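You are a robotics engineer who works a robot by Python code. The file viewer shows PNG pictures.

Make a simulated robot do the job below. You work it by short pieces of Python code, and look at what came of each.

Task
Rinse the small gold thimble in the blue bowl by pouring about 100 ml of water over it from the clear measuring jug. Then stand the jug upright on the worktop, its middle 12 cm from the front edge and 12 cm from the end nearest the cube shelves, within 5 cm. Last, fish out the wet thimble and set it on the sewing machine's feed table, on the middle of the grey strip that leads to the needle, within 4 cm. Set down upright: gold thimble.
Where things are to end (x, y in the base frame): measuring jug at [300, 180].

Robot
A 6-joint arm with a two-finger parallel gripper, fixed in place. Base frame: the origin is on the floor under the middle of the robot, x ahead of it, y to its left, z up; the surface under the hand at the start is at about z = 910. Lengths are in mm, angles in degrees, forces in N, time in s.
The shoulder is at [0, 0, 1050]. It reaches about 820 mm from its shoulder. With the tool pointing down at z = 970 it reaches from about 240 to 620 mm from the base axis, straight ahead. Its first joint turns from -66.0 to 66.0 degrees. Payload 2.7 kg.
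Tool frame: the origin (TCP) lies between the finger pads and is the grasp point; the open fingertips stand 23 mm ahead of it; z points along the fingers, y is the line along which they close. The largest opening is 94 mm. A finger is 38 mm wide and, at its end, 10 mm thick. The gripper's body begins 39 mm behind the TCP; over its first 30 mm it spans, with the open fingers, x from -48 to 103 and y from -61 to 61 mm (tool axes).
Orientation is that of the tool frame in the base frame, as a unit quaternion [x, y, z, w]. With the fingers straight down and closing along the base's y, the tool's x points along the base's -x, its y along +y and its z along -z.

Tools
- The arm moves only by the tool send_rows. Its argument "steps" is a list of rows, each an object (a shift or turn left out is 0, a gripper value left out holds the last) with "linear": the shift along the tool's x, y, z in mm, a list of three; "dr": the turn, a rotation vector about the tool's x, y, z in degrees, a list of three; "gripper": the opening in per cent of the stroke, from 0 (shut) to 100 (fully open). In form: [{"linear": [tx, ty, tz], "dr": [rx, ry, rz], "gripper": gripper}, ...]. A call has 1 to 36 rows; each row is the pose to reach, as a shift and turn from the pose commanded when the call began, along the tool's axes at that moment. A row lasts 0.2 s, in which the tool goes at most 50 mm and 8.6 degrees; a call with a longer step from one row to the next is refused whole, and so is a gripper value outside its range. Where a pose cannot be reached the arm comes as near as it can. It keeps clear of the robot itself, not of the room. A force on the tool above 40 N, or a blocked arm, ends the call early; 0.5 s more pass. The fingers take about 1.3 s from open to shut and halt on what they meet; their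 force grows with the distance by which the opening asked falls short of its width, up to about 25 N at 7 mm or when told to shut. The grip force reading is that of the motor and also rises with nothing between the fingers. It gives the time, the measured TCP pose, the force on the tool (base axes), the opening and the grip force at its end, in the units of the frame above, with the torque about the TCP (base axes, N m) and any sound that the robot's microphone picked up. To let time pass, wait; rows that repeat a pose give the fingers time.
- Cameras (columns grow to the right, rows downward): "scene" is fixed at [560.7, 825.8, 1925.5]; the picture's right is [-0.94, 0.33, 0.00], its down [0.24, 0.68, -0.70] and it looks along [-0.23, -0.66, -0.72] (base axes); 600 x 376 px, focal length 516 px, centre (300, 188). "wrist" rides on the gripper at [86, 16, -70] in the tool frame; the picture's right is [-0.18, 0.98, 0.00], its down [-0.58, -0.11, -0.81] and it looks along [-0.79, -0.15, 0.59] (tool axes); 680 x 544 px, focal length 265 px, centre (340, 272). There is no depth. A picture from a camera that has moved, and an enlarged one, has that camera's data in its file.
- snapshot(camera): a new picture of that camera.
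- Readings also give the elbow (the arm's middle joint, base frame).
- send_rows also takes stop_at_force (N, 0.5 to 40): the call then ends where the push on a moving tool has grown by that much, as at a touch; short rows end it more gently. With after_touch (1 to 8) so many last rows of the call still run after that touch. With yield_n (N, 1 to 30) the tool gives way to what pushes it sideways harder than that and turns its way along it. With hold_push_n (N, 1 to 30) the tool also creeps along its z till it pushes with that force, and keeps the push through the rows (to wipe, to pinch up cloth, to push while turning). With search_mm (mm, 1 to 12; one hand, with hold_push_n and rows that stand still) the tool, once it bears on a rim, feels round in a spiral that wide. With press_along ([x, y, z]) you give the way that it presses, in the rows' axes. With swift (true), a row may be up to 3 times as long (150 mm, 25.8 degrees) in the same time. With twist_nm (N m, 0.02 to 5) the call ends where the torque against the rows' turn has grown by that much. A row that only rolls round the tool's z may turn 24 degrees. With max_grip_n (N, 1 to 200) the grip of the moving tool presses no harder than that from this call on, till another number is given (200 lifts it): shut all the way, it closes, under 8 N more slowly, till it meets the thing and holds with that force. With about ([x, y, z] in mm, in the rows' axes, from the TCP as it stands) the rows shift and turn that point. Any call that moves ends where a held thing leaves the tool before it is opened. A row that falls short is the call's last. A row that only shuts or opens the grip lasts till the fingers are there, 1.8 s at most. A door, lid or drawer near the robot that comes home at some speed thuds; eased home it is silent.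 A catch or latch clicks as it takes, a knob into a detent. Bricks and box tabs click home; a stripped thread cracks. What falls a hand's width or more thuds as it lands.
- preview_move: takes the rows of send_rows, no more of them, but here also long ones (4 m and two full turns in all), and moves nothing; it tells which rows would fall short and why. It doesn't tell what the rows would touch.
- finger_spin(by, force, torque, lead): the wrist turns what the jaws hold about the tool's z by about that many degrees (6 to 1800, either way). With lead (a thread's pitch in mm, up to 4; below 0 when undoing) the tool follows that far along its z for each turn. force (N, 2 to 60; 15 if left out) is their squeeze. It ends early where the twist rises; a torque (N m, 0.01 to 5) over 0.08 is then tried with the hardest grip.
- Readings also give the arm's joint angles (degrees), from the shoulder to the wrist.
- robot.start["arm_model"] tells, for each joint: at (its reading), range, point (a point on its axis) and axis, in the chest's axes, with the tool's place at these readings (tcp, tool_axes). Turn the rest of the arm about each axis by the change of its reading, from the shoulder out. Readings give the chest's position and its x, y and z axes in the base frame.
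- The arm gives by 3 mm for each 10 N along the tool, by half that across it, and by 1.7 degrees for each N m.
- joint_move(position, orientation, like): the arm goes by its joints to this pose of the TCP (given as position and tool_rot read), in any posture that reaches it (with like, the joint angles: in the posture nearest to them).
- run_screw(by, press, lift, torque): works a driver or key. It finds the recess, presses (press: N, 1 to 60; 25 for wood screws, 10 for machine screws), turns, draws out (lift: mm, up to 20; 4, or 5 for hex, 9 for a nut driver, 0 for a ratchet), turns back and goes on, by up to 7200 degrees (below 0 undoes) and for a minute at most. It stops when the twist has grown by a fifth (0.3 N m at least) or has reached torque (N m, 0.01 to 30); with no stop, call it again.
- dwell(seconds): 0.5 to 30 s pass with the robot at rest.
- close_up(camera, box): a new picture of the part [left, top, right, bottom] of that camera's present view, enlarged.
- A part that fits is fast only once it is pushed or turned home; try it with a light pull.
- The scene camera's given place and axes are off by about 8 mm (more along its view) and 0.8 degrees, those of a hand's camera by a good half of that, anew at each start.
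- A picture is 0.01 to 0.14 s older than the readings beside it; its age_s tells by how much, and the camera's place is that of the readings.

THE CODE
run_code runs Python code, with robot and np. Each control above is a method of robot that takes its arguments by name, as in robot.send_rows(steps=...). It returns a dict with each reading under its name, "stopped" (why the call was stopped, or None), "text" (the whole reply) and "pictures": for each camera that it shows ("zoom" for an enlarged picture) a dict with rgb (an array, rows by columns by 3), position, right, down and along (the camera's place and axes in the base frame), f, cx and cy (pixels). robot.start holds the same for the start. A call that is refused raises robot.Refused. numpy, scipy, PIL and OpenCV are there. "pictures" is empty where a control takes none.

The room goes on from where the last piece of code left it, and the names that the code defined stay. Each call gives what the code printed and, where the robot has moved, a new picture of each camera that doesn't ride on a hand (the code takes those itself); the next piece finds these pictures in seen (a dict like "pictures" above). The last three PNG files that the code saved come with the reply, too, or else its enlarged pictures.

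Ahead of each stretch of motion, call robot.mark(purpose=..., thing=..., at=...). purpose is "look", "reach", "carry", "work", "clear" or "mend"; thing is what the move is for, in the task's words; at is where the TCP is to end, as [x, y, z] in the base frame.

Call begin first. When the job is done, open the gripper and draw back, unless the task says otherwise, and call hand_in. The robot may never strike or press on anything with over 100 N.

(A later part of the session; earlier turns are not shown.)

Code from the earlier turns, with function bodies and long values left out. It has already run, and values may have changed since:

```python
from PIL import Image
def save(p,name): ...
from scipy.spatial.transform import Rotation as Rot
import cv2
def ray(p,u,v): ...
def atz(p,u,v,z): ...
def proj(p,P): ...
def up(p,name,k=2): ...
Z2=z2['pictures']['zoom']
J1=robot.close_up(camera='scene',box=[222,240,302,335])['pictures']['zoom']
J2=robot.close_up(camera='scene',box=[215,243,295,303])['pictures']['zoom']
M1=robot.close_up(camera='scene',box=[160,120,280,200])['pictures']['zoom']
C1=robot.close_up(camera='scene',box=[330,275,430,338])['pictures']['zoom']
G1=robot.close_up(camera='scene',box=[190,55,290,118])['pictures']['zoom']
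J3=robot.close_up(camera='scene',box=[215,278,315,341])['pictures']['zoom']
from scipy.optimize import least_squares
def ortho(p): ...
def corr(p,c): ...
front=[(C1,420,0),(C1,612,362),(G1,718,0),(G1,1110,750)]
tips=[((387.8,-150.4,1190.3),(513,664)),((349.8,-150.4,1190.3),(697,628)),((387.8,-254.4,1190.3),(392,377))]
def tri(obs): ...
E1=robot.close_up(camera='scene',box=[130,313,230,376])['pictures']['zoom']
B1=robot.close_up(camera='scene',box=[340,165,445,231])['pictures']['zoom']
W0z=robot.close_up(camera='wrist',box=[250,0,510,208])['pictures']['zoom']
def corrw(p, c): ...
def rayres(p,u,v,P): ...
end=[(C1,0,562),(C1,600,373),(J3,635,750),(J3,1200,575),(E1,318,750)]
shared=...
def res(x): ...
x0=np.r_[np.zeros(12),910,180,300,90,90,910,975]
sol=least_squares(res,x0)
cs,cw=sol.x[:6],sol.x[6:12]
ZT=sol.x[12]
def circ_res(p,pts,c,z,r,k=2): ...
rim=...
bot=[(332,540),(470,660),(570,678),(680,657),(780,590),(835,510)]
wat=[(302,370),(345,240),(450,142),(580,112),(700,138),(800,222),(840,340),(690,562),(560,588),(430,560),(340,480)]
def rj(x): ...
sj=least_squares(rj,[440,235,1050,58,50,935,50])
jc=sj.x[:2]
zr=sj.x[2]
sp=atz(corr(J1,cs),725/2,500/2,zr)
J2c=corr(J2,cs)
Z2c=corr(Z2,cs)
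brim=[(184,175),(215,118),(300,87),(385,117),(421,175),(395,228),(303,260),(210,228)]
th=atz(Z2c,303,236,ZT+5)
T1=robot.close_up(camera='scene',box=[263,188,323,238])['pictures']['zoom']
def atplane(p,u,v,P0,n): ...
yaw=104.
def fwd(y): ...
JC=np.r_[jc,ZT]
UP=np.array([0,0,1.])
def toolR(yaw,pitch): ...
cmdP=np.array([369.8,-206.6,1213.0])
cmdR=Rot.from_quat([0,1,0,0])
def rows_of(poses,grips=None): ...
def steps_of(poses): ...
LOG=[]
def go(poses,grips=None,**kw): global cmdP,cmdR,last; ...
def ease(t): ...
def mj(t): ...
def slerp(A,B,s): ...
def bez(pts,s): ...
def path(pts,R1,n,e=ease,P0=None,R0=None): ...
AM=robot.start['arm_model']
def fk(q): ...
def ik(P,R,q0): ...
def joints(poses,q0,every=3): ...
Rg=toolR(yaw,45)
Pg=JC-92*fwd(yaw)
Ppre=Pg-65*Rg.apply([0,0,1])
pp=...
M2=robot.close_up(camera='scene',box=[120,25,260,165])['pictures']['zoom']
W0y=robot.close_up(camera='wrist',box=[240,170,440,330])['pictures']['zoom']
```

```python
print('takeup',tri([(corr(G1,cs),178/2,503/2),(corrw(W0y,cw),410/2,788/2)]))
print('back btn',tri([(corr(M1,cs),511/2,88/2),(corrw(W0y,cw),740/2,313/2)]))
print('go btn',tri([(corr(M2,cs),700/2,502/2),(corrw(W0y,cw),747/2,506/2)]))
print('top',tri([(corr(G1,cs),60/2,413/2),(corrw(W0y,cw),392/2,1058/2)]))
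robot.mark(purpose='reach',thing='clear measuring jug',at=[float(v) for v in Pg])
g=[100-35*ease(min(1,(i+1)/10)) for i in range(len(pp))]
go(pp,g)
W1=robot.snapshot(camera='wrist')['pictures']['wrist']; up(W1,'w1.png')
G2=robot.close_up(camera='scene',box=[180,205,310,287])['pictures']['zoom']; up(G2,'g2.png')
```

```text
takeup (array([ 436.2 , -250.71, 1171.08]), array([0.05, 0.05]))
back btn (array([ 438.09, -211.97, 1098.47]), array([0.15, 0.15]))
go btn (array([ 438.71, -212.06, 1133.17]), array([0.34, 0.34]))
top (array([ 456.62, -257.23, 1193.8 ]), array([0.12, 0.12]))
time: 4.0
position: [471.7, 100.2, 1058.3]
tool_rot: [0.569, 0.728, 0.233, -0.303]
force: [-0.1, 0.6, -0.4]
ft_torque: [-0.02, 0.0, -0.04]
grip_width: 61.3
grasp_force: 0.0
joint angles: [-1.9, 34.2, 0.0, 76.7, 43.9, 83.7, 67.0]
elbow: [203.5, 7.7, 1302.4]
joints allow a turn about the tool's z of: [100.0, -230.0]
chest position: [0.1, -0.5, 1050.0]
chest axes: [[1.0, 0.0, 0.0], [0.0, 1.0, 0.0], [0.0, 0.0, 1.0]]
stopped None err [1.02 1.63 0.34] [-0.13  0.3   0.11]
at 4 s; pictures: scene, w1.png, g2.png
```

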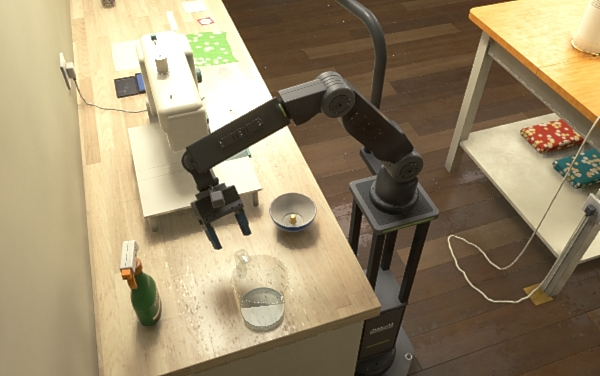

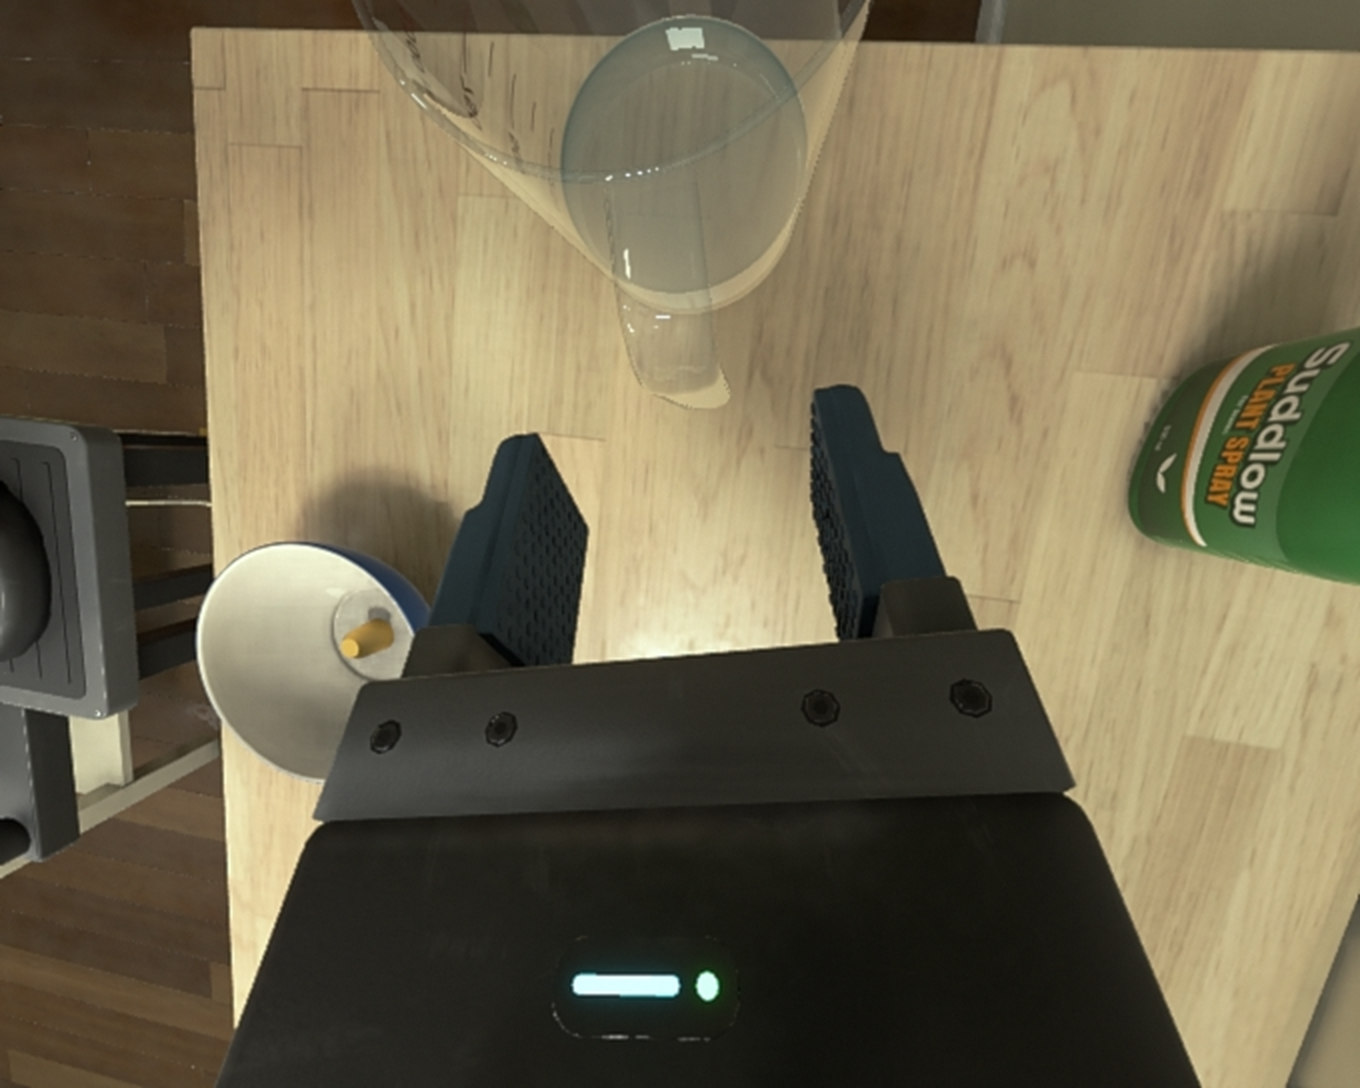

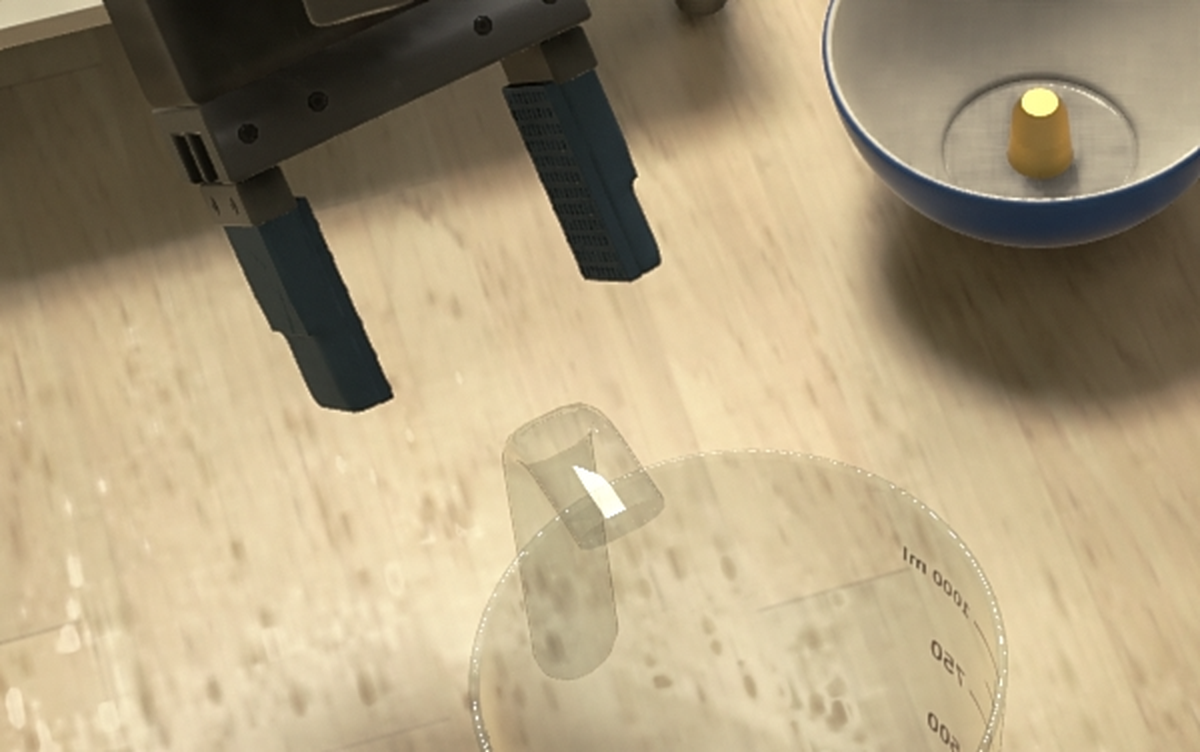

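```python
W1a=robot.close_up(camera='wrist',box=[170,0,450,224])['pictures']['zoom']; up(W1a,'w1a.png')
W1b=robot.close_up(camera='wrist',box=[80,260,250,396])['pictures']['zoom']; up(W1b,'w1b.png')
W1c=robot.close_up(camera='wrist',box=[0,0,230,184])['pictures']['zoom']; up(W1c,'w1c.png')
for p in (W1,W1a,W1b,W1c): print({k:v for k,v in p.items() if k!='rgb'})
```

```text
{'position': array([ 484.7,  114.6, 1167.9]), 'right': array([ 0.98,  0.11, -0.13]), 'down': array([ 0.14, -0.98,  0.16]), 'along': array([-0.11, -0.18, -0.98]), 'f': 264.7, 'cx': 340.0, 'cy': 272.0, 'age_s': 0.053}
{'position': array([ 484.7,  114.6, 1167.9]), 'right': array([ 0.98,  0.11, -0.13]), 'down': array([ 0.14, -0.98,  0.16]), 'along': array([-0.11, -0.18, -0.98]), 'f': 642.8, 'cx': 412.9, 'cy': 660.6, 'age_s': 0.053}
{'position': array([ 484.7,  114.6, 1167.9]), 'right': array([ 0.98,  0.11, -0.13]), 'down': array([ 0.14, -0.98,  0.16]), 'along': array([-0.11, -0.18, -0.98]), 'f': 1058.7, 'cx': 1040.0, 'cy': 48.0, 'age_s': 0.053}
{'position': array([ 484.7,  114.6, 1167.9]), 'right': array([ 0.98,  0.11, -0.13]), 'down': array([ 0.14, -0.98,  0.16]), 'along': array([-0.11, -0.18, -0.98]), 'f': 782.5, 'cx': 1005.2, 'cy': 804.2, 'age_s': 0.053}
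at 4 s; pictures: w1a.png, w1b.png, w1c.png
```

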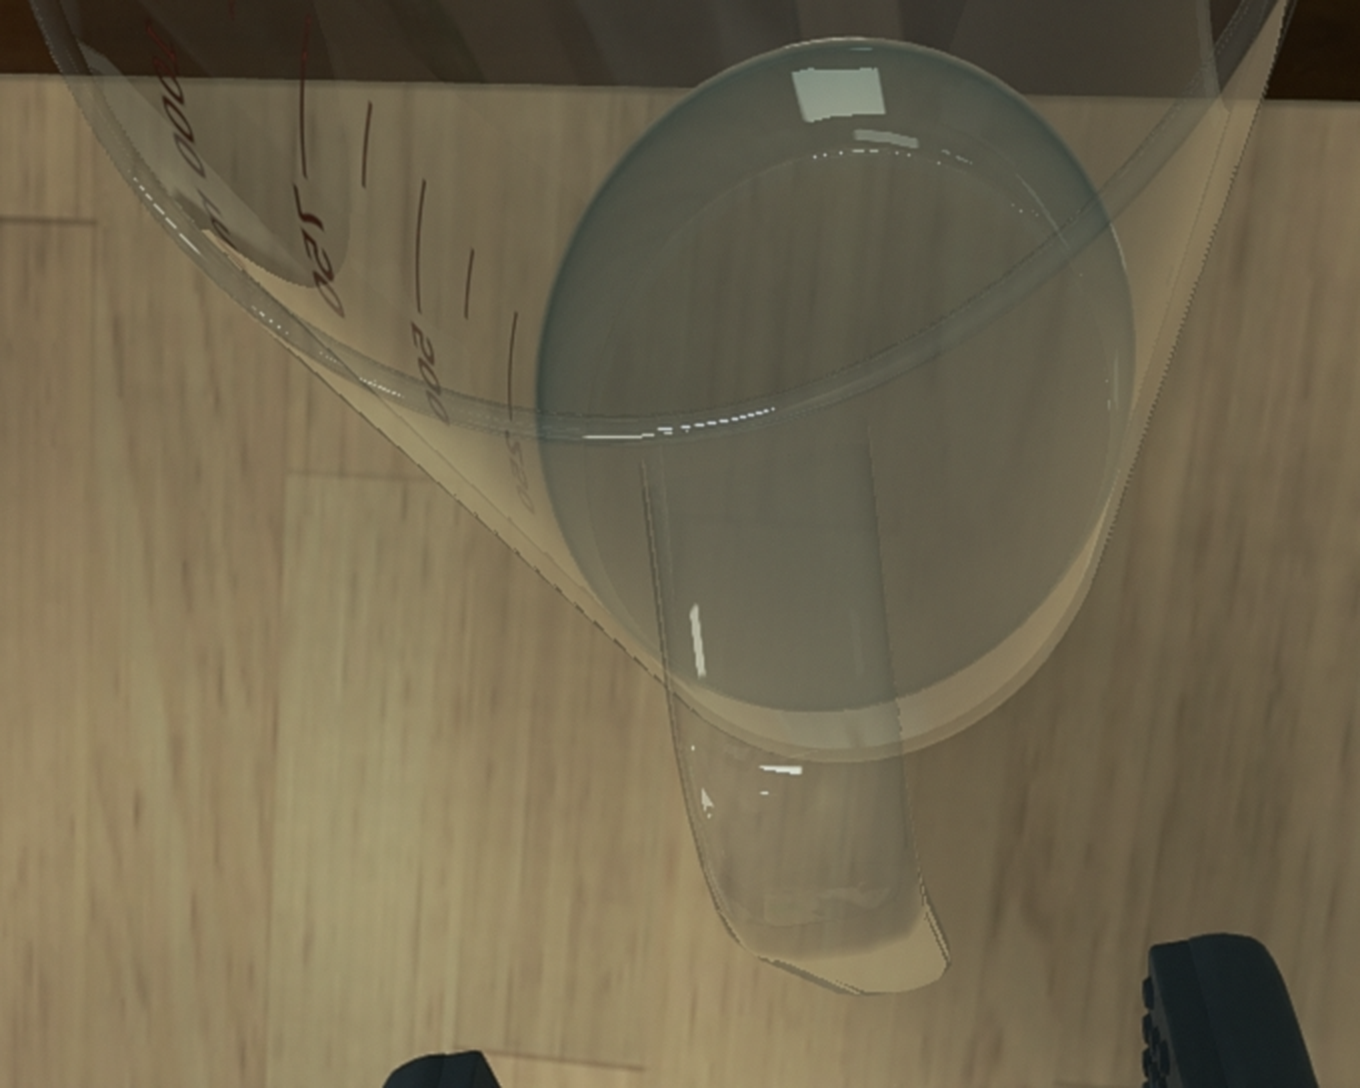

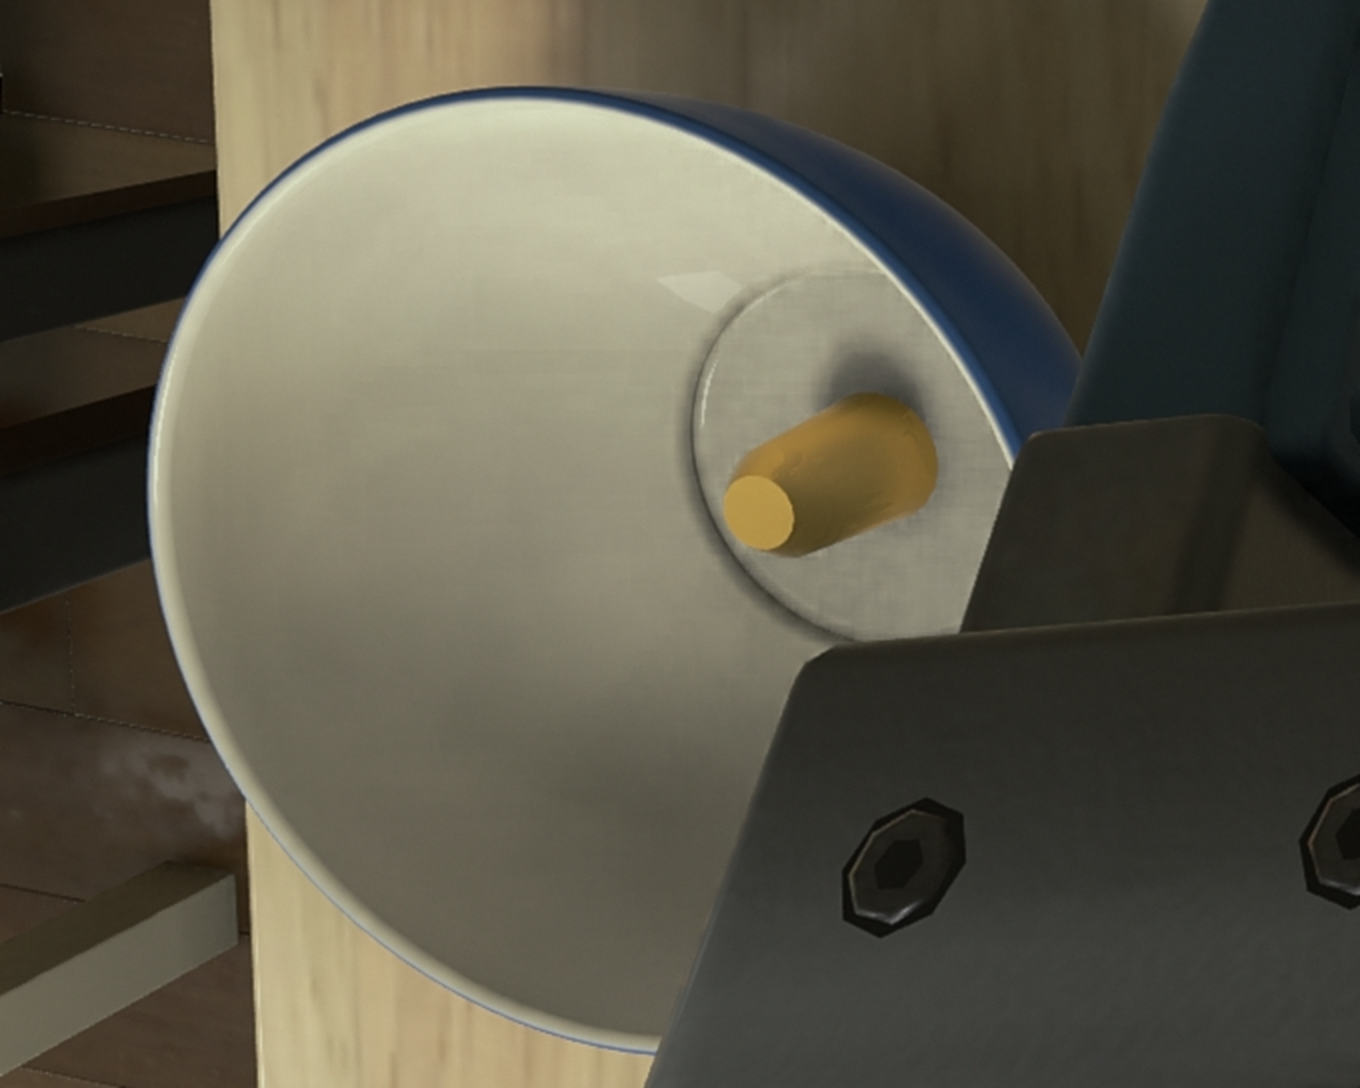

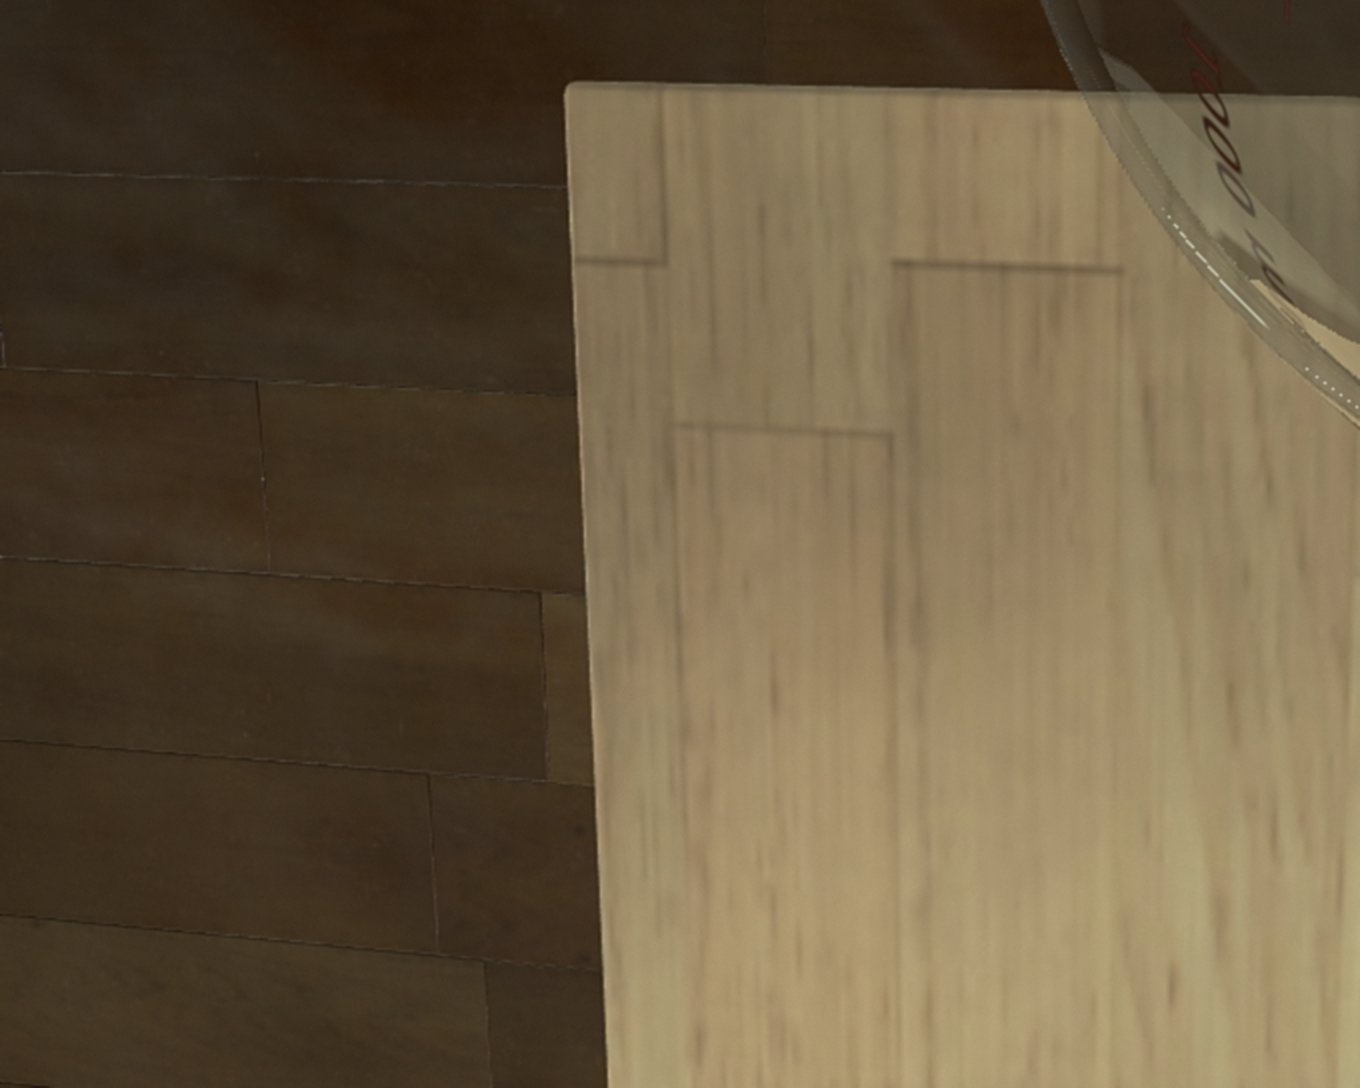

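```python
P1=np.array(last['position']);R1=Rot.from_quat(last['tool_rot'])
print('cam in tool',R1.inv().apply(W1['position']-P1), cmdR.inv().apply(W1['position']-cmdP))
tsh=[[(C1,467,280),(W1c,667,264)],[(C1,265,351),(W1c,893,262)],[(C1,60,411),(W1c,1124,271)],[(C1,412,180),(W1c,675,425)],[(C1,213,238),(W1c,892,434)]]
watW=[(538,390),(575,232),(690,88),(850,37),(1020,95),(1105,210),(1136,350),(1110,500),(1020,625),(900,698),(820,711),(700,681),(585,585)]
rimW=[(30,0),(120,192),(270,335),(440,420),(620,448),(870,388),(1085,252),(1200,125)]
botW=[(860,762),(980,717),(1060,635),(760,742)]
bowW=[(148,480),(217,240),(360,122),(520,86),(245,797),(400,960),(600,1047),(160,600)]
bowS=[(243,330),(300,182),(440,92),(600,66),(760,93),(890,180),(955,330)]
def shift(p,d):
    q=dict(p);q['position']=np.array(p['position'])+d[:3]
    q['right'],q['down'],q['along']=Rot.from_rotvec(np.radians(d[3:6])).apply(ortho(p));return q
def res2(x):
    cs,cw=x[:6],x[6:12]; zt,xe,ye,a,b,zp,zf=x[12:19]; d0=x[19:25];d1=x[25:31]; xs,y1,y2,zs=x[31:35]; J=x[35:42];B=x[42:46];T=x[46:49]
    r=list(cs[:3]/6)+list(cs[3:]/0.55)+list(cw[:3]/[3,3,5])+list(cw[3:]/0.35)+[(zt-910)/4,(xe-180)/3,(ye-300)/3]+list(d0/[1,1,1,.15,.15,.15])+list(d1/[1,1,1,.15,.15,.15])
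    w0=lambda p:shift(corrw(p,cw),d0); w1=lambda p:shift(corrw(p,cw),d1); s=lambda p:corr(p,cs)
    for p,u,v in front: r.append((atz(s(p),u/2,v/2,zt-1)[0]-xe)/0.7)
    for p,u,v in end: r.append((atz(s(p),u/2,v/2,zt-1)[1]-ye+1)/0.8)
    for u,v in [(191,40),(212,500),(234,1020)]: r.append((atz(w1(W1),u/2,v/2,zt-1)[0]-xe)/1)
    for u,v in [(200,28),(900,42),(1355,51)]: r.append((atz(w1(W1),u/2,v/2,zt-1)[1]-ye)/1)
    for P,uv in tips: r+=list(rayres(s(G1),uv[0]/2,uv[1]/2,np.array(P)+[1,.8,-.5])/1.8)
    for P,uv in [((a,-b,zp),(127,206)),((a,b,zp),(432,725)),((0,b,zp),(779,631)),((-a,b,zp),(1116,538))]:
        r+=list(rayres(s(B1),uv[0]/2,uv[1]/2,P)/0.7)
    for P,uv in [((a,b,zp),(74,436)),((a,-b,zp),(98,713))]: r+=list(rayres(w1(W1),uv[0]/2,uv[1]/2,P)/1)
    for (p,u,v),(q,ss,t) in shared: r+=list((atz(s(p),u/2,v/2,zf)-atz(w0(q),ss/2,t/2,zf))[:2]/0.7)
    for (p,u,v),(q,ss,t) in tsh: r+=list((atz(s(p),u/2,v/2,zt)-atz(w1(q),ss/2,t/2,zt))[:2]/0.7)
    for yy,uw,us in [(-y1,(385,736),(549,-3)),(-y2,(501,729),(483,25)),(y2,(820,708),(317,101)),(y1,(971,698),(248,133))]:
        P=W1['position']+d1[:3]+R1.apply(np.array([xs,yy,zs])-[86,16,-70])
        r+=list(rayres(w1(W1),uw[0]/2,uw[1]/2,P)/0.4)+list(rayres(s(G2),us[0]/2,us[1]/2,P)/0.7)
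    c=J[:2]
    r+=list(np.array(circ_res(s(J1),rim,c,J[2],J[3]-0.7)+circ_res(s(J3),bot,c,zt,J[4])+circ_res(s(J3),wat,c,J[5],J[6])+circ_res(w1(W1a),rimW,c,J[2],J[3])+circ_res(w1(W1a),botW,c,zt,J[4])+circ_res(w1(W1a),watW,c,J[5],J[6]))/0.8)
    r+=list(np.array(circ_res(s(T1),bowS,B[:2],B[2],B[3])+circ_res(w1(W1b),bowW,B[:2],B[2],B[3]))/0.8)
    r+=list(rayres(s(T1),599/2,423/2,T)/.5)+list(rayres(w1(W1b),758/2,512/2,T)/.5)
    return np.array(r)
x0=np.r_[sol.x,np.zeros(12),28,40,22,-45,sj.x,289,1,966,58,289,1,940]
s2=least_squares(res2,x0); x=s2.x
print('cs',x[:6],'cw',x[6:12],'\n',x[12:19],'\n',x[19:31],x[31:35],'\njug',x[35:42],'bowl',x[42:46],'thimble top',x[46:49]); print(s2.fun.round(1))
cs,cw=x[:6],x[6:12];ZT=x[12];ZF=x[18];d1=x[25:31];d0=x[19:25]
JC=np.r_[x[35:37],ZT]; zr=x[37]
Wa=shift(corrw(W1a,cw),d1); J2c=corr(J2,cs)
sp=atz(corr(J1,cs),725/2,500/2,zr); print('spout',sp,np.linalg.norm((sp-JC)[:2]),np.degrees(np.arctan2(*(sp-JC)[:2][::-1])))
def jf(P): return np.array([(P-JC)@fwd(yaw),(P-JC)@fwd(yaw+90),P[2]])
for z in (zr-12,zr-17):
    print([jf(atz(Wa,u/2,v/2,z)) for u,v in [(641,465),(668,700),(869,435),(900,720),(800,960)]])
    print([jf(atz(J2c,u/2,v/2,z)) for u,v in [(447,270),(562,207),(355,150),(485,92),(400,90)]])
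print('handle end',jf(tri([(J2c,442/2,425/2),(Wa,880/2,960/2)])[0]),tri([(J2c,442/2,425/2),(Wa,880/2,960/2)])[1])
```

```text
cam in tool [ 85.13  15.51 -70.01] [ 86.34  17.48 -69.14]
cs [ 7.36  5.5   7.47 -0.15  0.53  0.2 ] cw [-1.03 -4.43 -7.18  0.16 -0.25  0.15] 
 [910.24 178.39 298.79  87.97  87.83 909.59 980.46] 
 [-0.42  0.12 -0.    0.02  0.07 -0.01 -0.49  0.12 -0.08 -0.05  0.03 -0.01] [ 26.95  39.1   21.45 -47.97] 
jug [ 438.25  233.48 1053.89   59.82   49.47  943.17   49.72] bowl [289.97   0.76 964.53  59.81] thimble top [289.76   0.64 938.5 ]
[ 1.2  0.9  1.2 -0.3  1.   0.4 -0.3 -1.5 -1.4  0.5 -0.7  0.4  0.1 -0.5
 -0.4 -0.4  0.1 -0.   0.1  0.4 -0.1 -0.5  0.1 -0.1 -0.3  0.2 -0.1  0.4
 -0.3  0.   0.2  0.7  0.3 -0.8 -0.5 -0.2 -0.5  0.1 -0.3  0.   0.1  0.2
 -0.1 -0.1  0.2 -0.2 -0.  -0.1  0.1  0.1  0.1  0.   0.3 -0.2  0.2  0.2
 -0.1  0.4  0.  -0.  -0.4  0.6  0.4 -0.   0.3  0.3 -0.2 -0.1 -0.  -0.2
 -0.3 -0.5 -0.1 -0.  -0.6 -0.1 -0.   0.5 -0.1 -0.2 -0.2  0.6  0.2 -0.4
 -0.  -0.1 -0.1 -0.4 -0.2 -0.2 -0.3  0.4  0.1  0.1  0.1  0.2 -0.   0.3
  0.   0.1 -0.4 -0.5  0.3 -0.1  0.8  0.9 -0.5 -0.7 -0.6 -0.7  0.  -0.2
  0.2 -0.5 -0.2 -0.   0.1  1.1 -0.4 -1.5  0.4  0.4 -0.3 -1.2 -0.7  0.6
  0.   0.3 -0.5 -0.4  0.9  0.1 -0.1  0.1 -0.1  0.6  0.5  0.6 -0.  -0.5
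 -0.7 -0.3  0.   1.1  0.5  0.1 -0.4 -0.1  0.7  0.   0.3  0.2 -0.4  0.9
 -0.4  0.4  0.2 -0.3  0.2 -0.3  0.2 -0.2  0.3 -0.1 -0.  -0.1  0.2 -0.1
 -0.  -0.   0.  -0.   0. ]
spout [ 422.53  302.18 1053.89] 70.48016081224374 102.8906855846962
[array([ -54.64,   11.73, 1041.89]), array([ -76.22,   12.32, 1041.89]), array([ -56.38,  -10.42, 1041.89]), array([ -82.02,  -10.21, 1041.89]), array([-102.96,    2.56, 1041.89])]
[array([ -56.04,  -10.74, 1041.89]), array([ -56.97,   11.94, 1041.89]), array([ -86.63,  -11.84, 1041.89]), array([ -85.49,   12.85, 1041.89]), array([ -93.8 ,    0.77, 1041.89])]
[array([ -52.14,   12.79, 1036.89]), array([ -74.54,   13.4 , 1036.89]), array([ -53.94,  -10.19, 1036.89]), array([ -80.55,   -9.98, 1036.89]), array([-102.28,    3.28, 1036.89])]
[array([ -59.44,   -9.29, 1036.89]), array([ -60.36,   13.53, 1036.89]), array([ -90.2 ,  -10.38, 1036.89]), array([ -89.05,   14.44, 1036.89]), array([ -97.41,    2.29, 1036.89])]
handle end [-92.14   1.44 944.18] [1.2 1.2]
at 4 s; pictures: none, as the robot has not moved
```

```python
yaw=103.4
Rg=toolR(yaw,45); Pg=JC-95*fwd(yaw); Pg[2]=1012; print(Pg)
robot.mark(purpose='reach',thing='clear measuring jug',at=[float(v) for v in Pg])
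pp=path([Pg],Rg,7); g=[65,62,58,54,50,46,42]
pp+= [(Pg,Rg)]; g+=[0]
go(pp,g)
W2=robot.snapshot(camera='wrist')['pictures']['wrist']; up(W2,'w2.png')
G3=robot.close_up(camera='scene',box=[190,215,320,335])['pictures']['zoom']; up(G3,'g3.png')
```

```text
[ 460.27  141.06 1012.  ]
time: 6.2
position: [460.7, 140.4, 1011.8]
tool_rot: [0.574, 0.724, 0.237, -0.3]
force: [0.5, -0.3, 0.0]
ft_torque: [0.01, -0.08, -0.01]
grip_width: 21.8
grasp_force: 24.7
joint angles: [-6.6, 35.7, 0.0, 83.0, 46.6, 74.5, 64.8]
elbow: [208.6, 26.0, 1294.1]
joints allow a turn about the tool's z of: [100.0, -230.0]
chest position: [0.1, -0.5, 1050.0]
chest axes: [[1.0, 0.0, 0.0], [0.0, 1.0, 0.0], [0.0, 0.0, 1.0]]
stopped None err [ 0.43 -0.66 -0.2 ] [-0.06  0.06 -0.19]
at 6 s; pictures: scene, w2.png, g3.png
```

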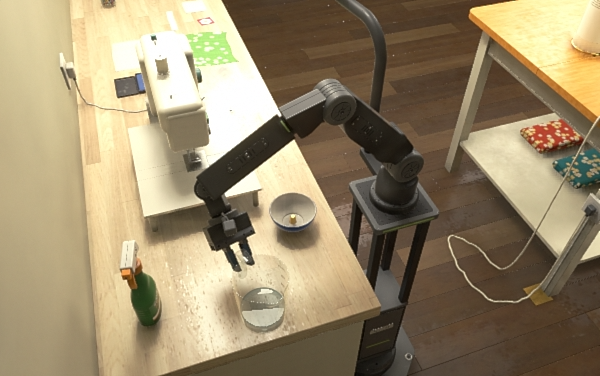

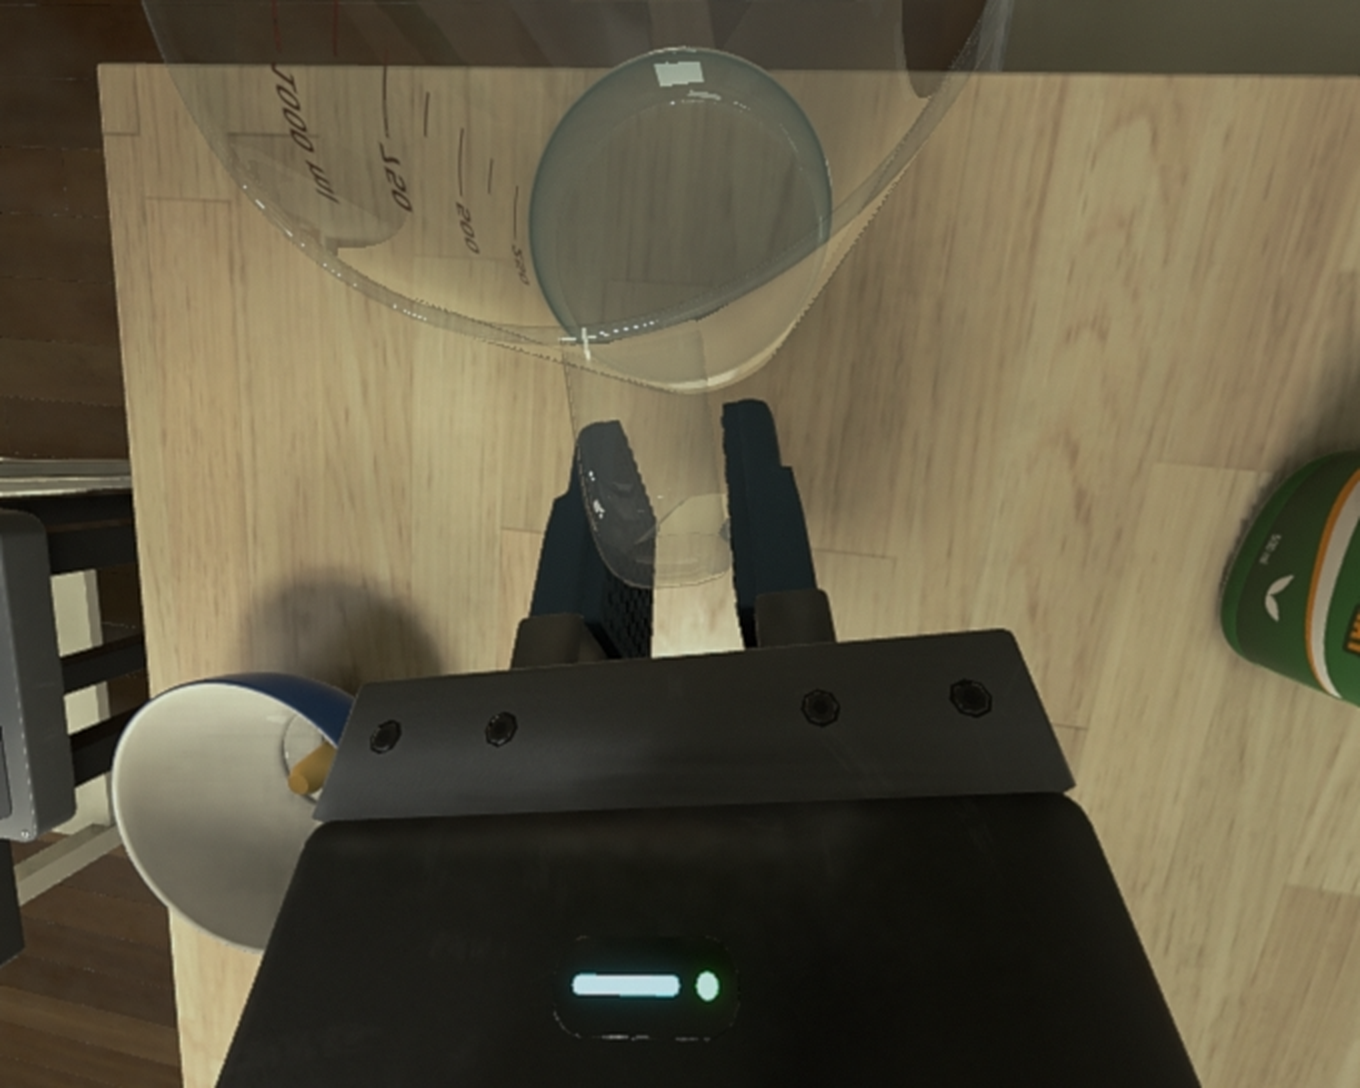

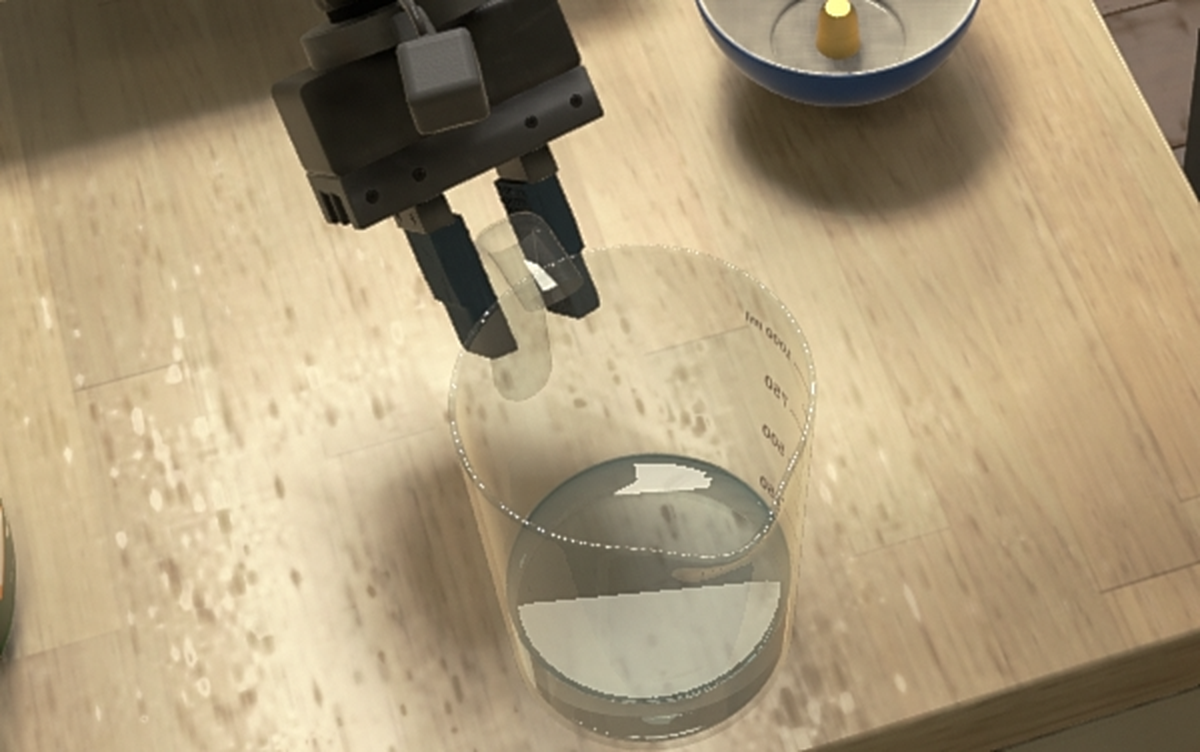

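```python
from scipy.optimize import brentq
H=zr-ZT
Rout=lambda h:49.5+(59.0-49.5)*h/H
for ml,pts in [(250,[(516,312),(511,418)]),(375,[(472,250),(467,318)]),(500,[(424,180),(419,312)]),(625,[(370,102),(364,186)]),(750,[(305,176)])]:
    for u,v in pts:
        f=lambda z:np.linalg.norm((atz(Wa,u/2,v/2,z)-JC)[:2])-Rout(z-ZT)
        zs=np.arange(912,1060,.5);fs=np.array([f(z) for z in zs]);i=np.where(np.diff(np.sign(fs)))[0]
        print(ml,zs[i]-ZT)
W2c=corrw(W2,cw)
for ml,a,b in [(250,(511,418),(517,240)),(375,(467,318),(489,193)),(500,(419,312),(461,196)),(625,(364,186),(426,136)),(750,(305,176),(387,139))]:
    X,e=tri([(Wa,a[0]/2,a[1]/2),(W2c,b[0]/2,b[1]/2)]);print(ml,X[2]-ZT,np.linalg.norm((X-JC)[:2]),e)
Rin=lambda h:Rout(h)-1.9
hh=np.arange(2.25,H,.5)
cum=np.cumsum(np.pi*Rin(hh)**2*.5)/1000
print('V at 33',np.interp(32.9,hh,cum),'marks',np.interp([250,375,500,625,750,1000],cum,hh))
def hold(t,rl,hl=H):
    t=np.radians(t); xw=rl-(hl-hh)*np.cos(t)/np.sin(t); R=Rin(hh); d=np.clip(xw/R,-1,1)
    return (R*R*(np.arccos(d)-d*np.sqrt(1-d*d))).sum()*.5/1000
for t in range(56,82,2): print(t,round(hold(t,Rin(H))),round(hold(t,69.5)))
# bowl profile
T1c=corr(T1,cs);Wb=shift(corrw(W1b,cw),d1);BC=x[42:44].copy();BZ=x[44];TH=x[46:49].copy()
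sil=[(T1c,p) for p in [(600,662),(450,635),(350,555),(280,450),(750,635),(850,555)]]+[(Wb,p) for p in [(700,108),(850,160),(980,245),(1080,360)]]
for z in range(915,966,5): print(z,round(min(np.linalg.norm(atz(p,u/2,v/2,z)[:2]-BC) for p,(u,v) in sil),1))
flS=[(443,500),(480,425),(600,385),(715,425),(757,495)];flW=[(693,420),(735,318),(830,270),(720,545),(820,630)]
s=least_squares(lambda y:circ_res(T1c,flS,y[:2],y[2],y[3])+circ_res(Wb,flW,y[:2],y[2],y[3]),[290,1,916,27]);print('floor',s.x)
s=least_squares(lambda y:circ_res(T1c,[(547,510),(570,541),(600,549),(632,540),(653,510)],y[:2],y[2],y[3])+circ_res(Wb,[(865,393),(915,415),(938,465),(920,508)],y[:2],y[2],y[3]),[290,1,916,9]);print('thimble base',s.x)
```

```text
250 [38.26]
250 [ 39.26 145.76]
375 [53.76]
375 [53.76]
500 [68.26]
500 [69.26]
625 [82.26]
625 [82.26]
750 [96.26]
250 39.01590489085095 52.10221445113177 [0.12 0.12]
375 52.36002954994717 53.96366558012428 [0.24 0.24]
500 67.49257322889287 54.931896311047396 [0.17 0.17]
625 80.74735967316542 56.05239225606553 [0.15 0.15]
750 97.62625900373212 55.441550182157314 [0.05 0.05]
V at 33 232.72461126318913 marks [ 35.11  50.74  65.76  80.23  94.19 120.76]
56 474 335
58 429 291
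60 385 249
62 342 210
64 300 173
66 261 139
68 223 108
70 188 81
72 154 56
74 123 35
76 94 19
78 68 7
80 45 1
915 33.0
920 37.2
925 41.1
930 44.4
935 47.7
940 50.7
945 53.3
950 55.6
955 56.8
960 58.2
965 59.9
floor [289.74   0.6  918.17  27.04]
thimble base [289.52   0.34 916.     9.2 ]
at 6 s; pictures: none, as the robot has not moved
```

```python
LIP=Rg.inv().apply(np.r_[JC[:2],zr]+70.5*fwd(yaw)-Pg)   # lip in tool frame
JB=Rg.inv().apply(JC-Pg); JU=Rg.inv().apply(UP); JF=Rg.inv().apply(fwd(yaw)); JL=np.cross(JU,JF)
jugpts=np.array([JB+h*JU+r*(np.cos(a)*JF+np.sin(a)*JL) for h in np.linspace(0,H,15) for a in np.radians(np.arange(0,360,10)) for r in ([Rout(h)] if h>0 else [0,20,35,Rout(0)])]+[LIP]+[JB+h*JU-102*JF+s*JL for h in (25,60,100,130) for s in(-11,11)])
def clear(P,R):
    Q=P+R.apply(jugpts)
    dr=np.linalg.norm(Q[:,:2]-BC,axis=1)-60
    b=np.hypot(np.maximum(dr,0),np.maximum(Q[:,2]-BZ,0)).min()
    t=np.linalg.norm(np.maximum(np.c_[347-Q[:,0],Q[:,1]+79,Q[:,2]-ZF],0),axis=1).min()
    l=np.linalg.norm(np.maximum(np.c_[333-Q[:,0],Q[:,1]+212,Q[:,2]-ZF],0),axis=1).min()
    return round(b),round(min(t,l)),round(Q[:,2].min()-ZT)
YP=78.
def pourpose(t,z,back=14,side=0):
    R=toolR(YP,45+t); L=np.r_[TH[:2],z]-back*fwd(YP)+side*fwd(YP+90); return L-R.apply(LIP),R
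Pe,Re=pourpose(52,1008); print(Pe)
robot.mark(purpose='carry',thing='clear measuring jug',at=[float(v) for v in Pe])
Pl=Pg+[-8,-12,65]
go(path([Pg+[0,0,35],Pl],Rg,7))
W3=robot.snapshot(camera='wrist')['pictures']['wrist']; up(W3,'w3.png')
G4=robot.close_up(camera='scene',box=[190,195,320,325])['pictures']['zoom']
def overlay(p,pts,name,k=2):
    im=np.array(Image.fromarray(p['rgb']).resize((p['rgb'].shape[1]*k,p['rgb'].shape[0]*k),Image.LANCZOS))
    for u,v in proj(p,pts)*k: cv2.circle(im,(int(round(u)),int(round(v))),2,(255,0,0),-1)
    Image.fromarray(im).save(name)
ringpts=np.array([JB+h*JU+Rout(h)*(np.cos(a)*JF+np.sin(a)*JL) for h in (0,H) for a in np.radians(np.arange(0,360,15))]+[LIP])
overlay(corr(G4,cs),cmdP+cmdR.apply(ringpts),'g4.png')
```

```text
[ 258.8  -145.   1112.63]
time: 7.9
position: [451.8, 129.3, 1077.4]
tool_rot: [0.576, 0.724, 0.235, -0.298]
force: [0.6, -1.8, -4.3]
ft_torque: [-0.35, -0.08, 0.02]
grip_width: 21.8
grasp_force: 25.1
joint angles: [-5.5, 29.1, 0.0, 81.2, 44.9, 81.1, 70.4]
elbow: [181.5, 19.2, 1316.9]
joints allow a turn about the tool's z of: [100.0, -240.0]
chest position: [0.1, -0.5, 1050.0]
chest axes: [[1.0, 0.0, 0.0], [0.0, 1.0, 0.0], [0.0, 0.0, 1.0]]
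stopped None err [-0.47  0.24  0.4 ] [-0.42  0.08 -0.34]
at 8 s; pictures: scene, w3.png, g4.png
```

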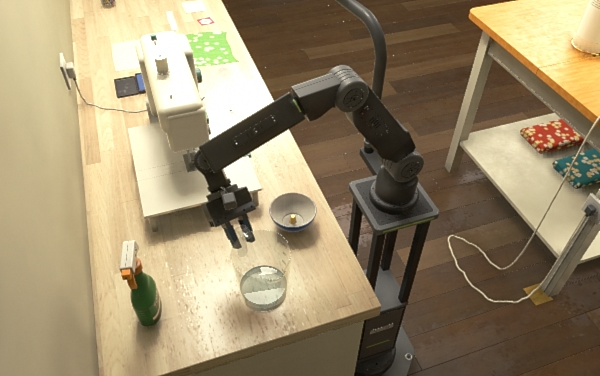

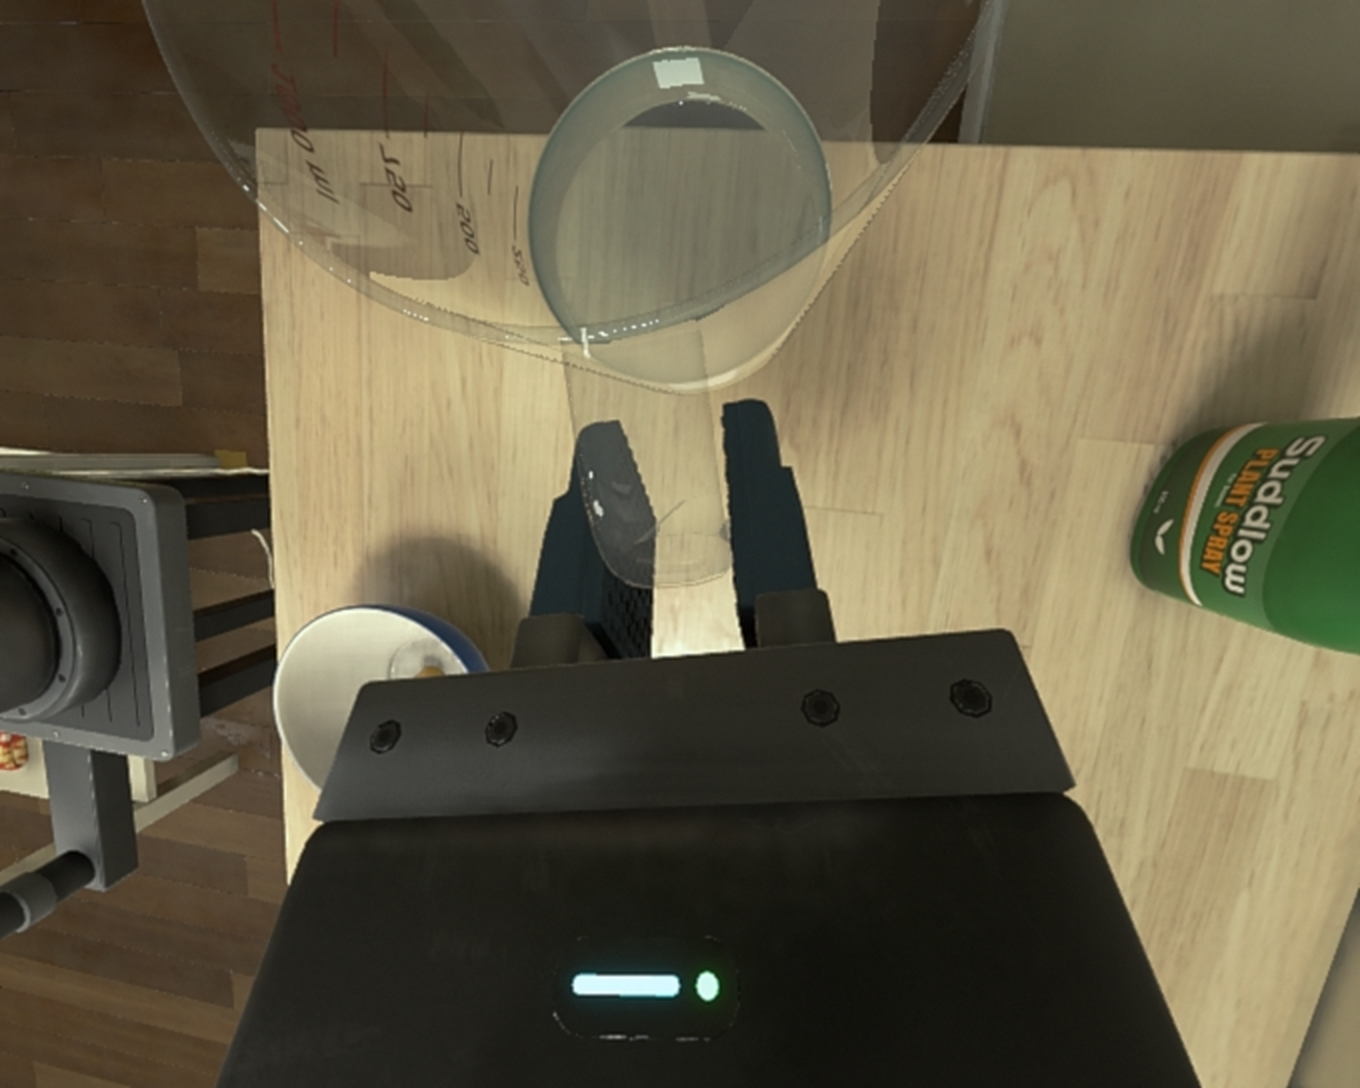

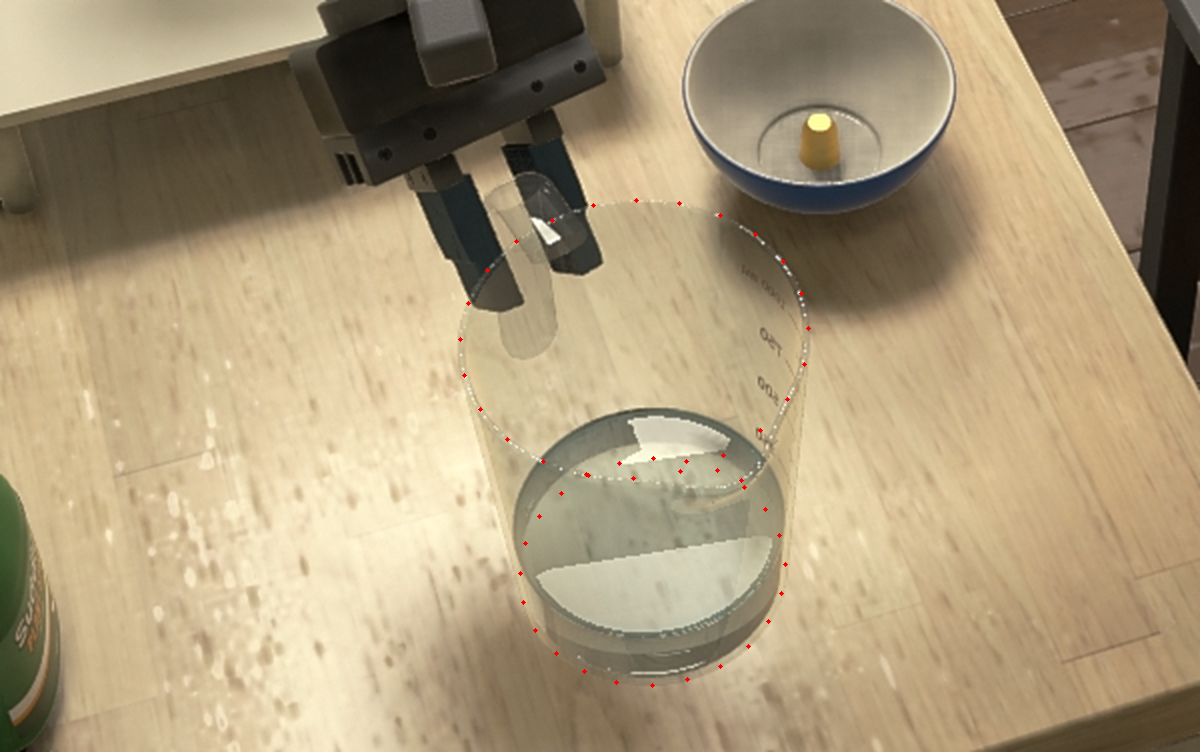

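```python
def jugpath(pts,y0,y1,t0,t1,n,tw=(0.15,1.0)):
    out=[]
    for i in range(1,n+1):
        u=i/n; s=ease(u); st=ease(np.clip((u-tw[0])/(tw[1]-tw[0]),0,1))
        out.append((bez([cmdP]+pts,s),toolR(y0+(y1-y0)*s,45+t0+(t1-t0)*st)))
    return out
pc=jugpath([(400,75,1150),(285,-40,1175),Pe],yaw,YP,0,52,24,tw=(0.25,1))
print(steps_of(pc)); print([clear(*p) for p in pc]); q=joints(pc,last['joint angles'])
pt=[pourpose(t,np.interp(t,[52,62,76],[1008,994,985])) for t in range(54,80,3)]
print([clear(*p) for p in pt]); joints(pt,q,2)
print(robot.preview_move(steps=rows_of(pc+pt))['text'])
```

```text
(np.float64(23.41314995168451), np.float64(4.574473509561901))
[(138, 199, 66), (135, 197, 69), (132, 194, 74), (127, 189, 80), (121, 184, 88), (114, 177, 96), (108, 169, 102), (101, 159, 107), (89, 148, 109), (77, 135, 109), (69, 124, 107), (63, 113, 103), (53, 102, 97), (38, 82, 90), (28, 64, 82), (19, 46, 73), (10, 28, 64), (1, 21, 56), (6, 27, 48), (14, 31, 40), (18, 34, 34), (21, 35, 30), (22, 35, 27), (22, 35, 26)]
0 [ 451.  128. 1078.] [-5. 29.  0. 81. 45. 81. 70.] wrist [ 479.   10. 1200.]
3 [ 440.  116. 1092.] [-4. 25.  0. 84. 45. 82. 71.] wrist [ 464.   -3. 1214.]
6 [ 413.   89. 1116.] [-0. 19. -0. 90. 45. 82. 72.] wrist [ 431.  -31. 1238.]
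9 [ 375.   46. 1137.] [ 3.  9. -0. 97. 39. 82. 74.] wrist [ 382.  -61. 1272.]
12 [ 332.   -7. 1148.] [  7.  -0.   0. 104.  28.  81.  78.] wrist [ 330.  -87. 1300.]
15 [ 294.  -63. 1144.] [ 11.  -7.  -0. 110.  15.  78.  81.] wrist [ 290. -106. 1311.]
18 [ 271. -109. 1130.] [ 14.  -9.  -0. 116.   3.  73.  84.] wrist [ 269. -118. 1302.]
21 [ 260. -139. 1116.] [ 16.  -9.   0. 120.  -6.  69.  88.] wrist [ 264. -123. 1287.]
23 [ 259. -145. 1113.] [ 16.  -9.   0. 121.  -8.  68.  89.] wrist [ 263. -124. 1283.]
[(22, 36, 28), (21, 36, 30), (20, 36, 33), (20, 37, 37), (21, 38, 42), (22, 39, 47), (23, 39, 53), (21, 40, 59), (20, 41, 65)]
0 [ 260. -141. 1114.] [ 14. -10.  -0. 122. -10.  68.  92.] wrist [ 265. -115. 1284.]
2 [ 262. -129. 1119.] [  8. -11.  -0. 123. -16.  69. 100.] wrist [ 271.  -86. 1285.]
4 [ 265. -116. 1126.] [  2. -11.   0. 124. -22.  72. 108.] wrist [ 278.  -56. 1286.]
6 [ 268. -102. 1132.] [ -4. -11.  -0. 125. -27.  75. 115.] wrist [ 284.  -26. 1285.]
8 [ 271.  -87. 1138.] [ -9.  -9.   0. 125. -31.  80. 121.] wrist [ 291.    5. 1282.]
every row is in reach
at 8 s; pictures: scene
```

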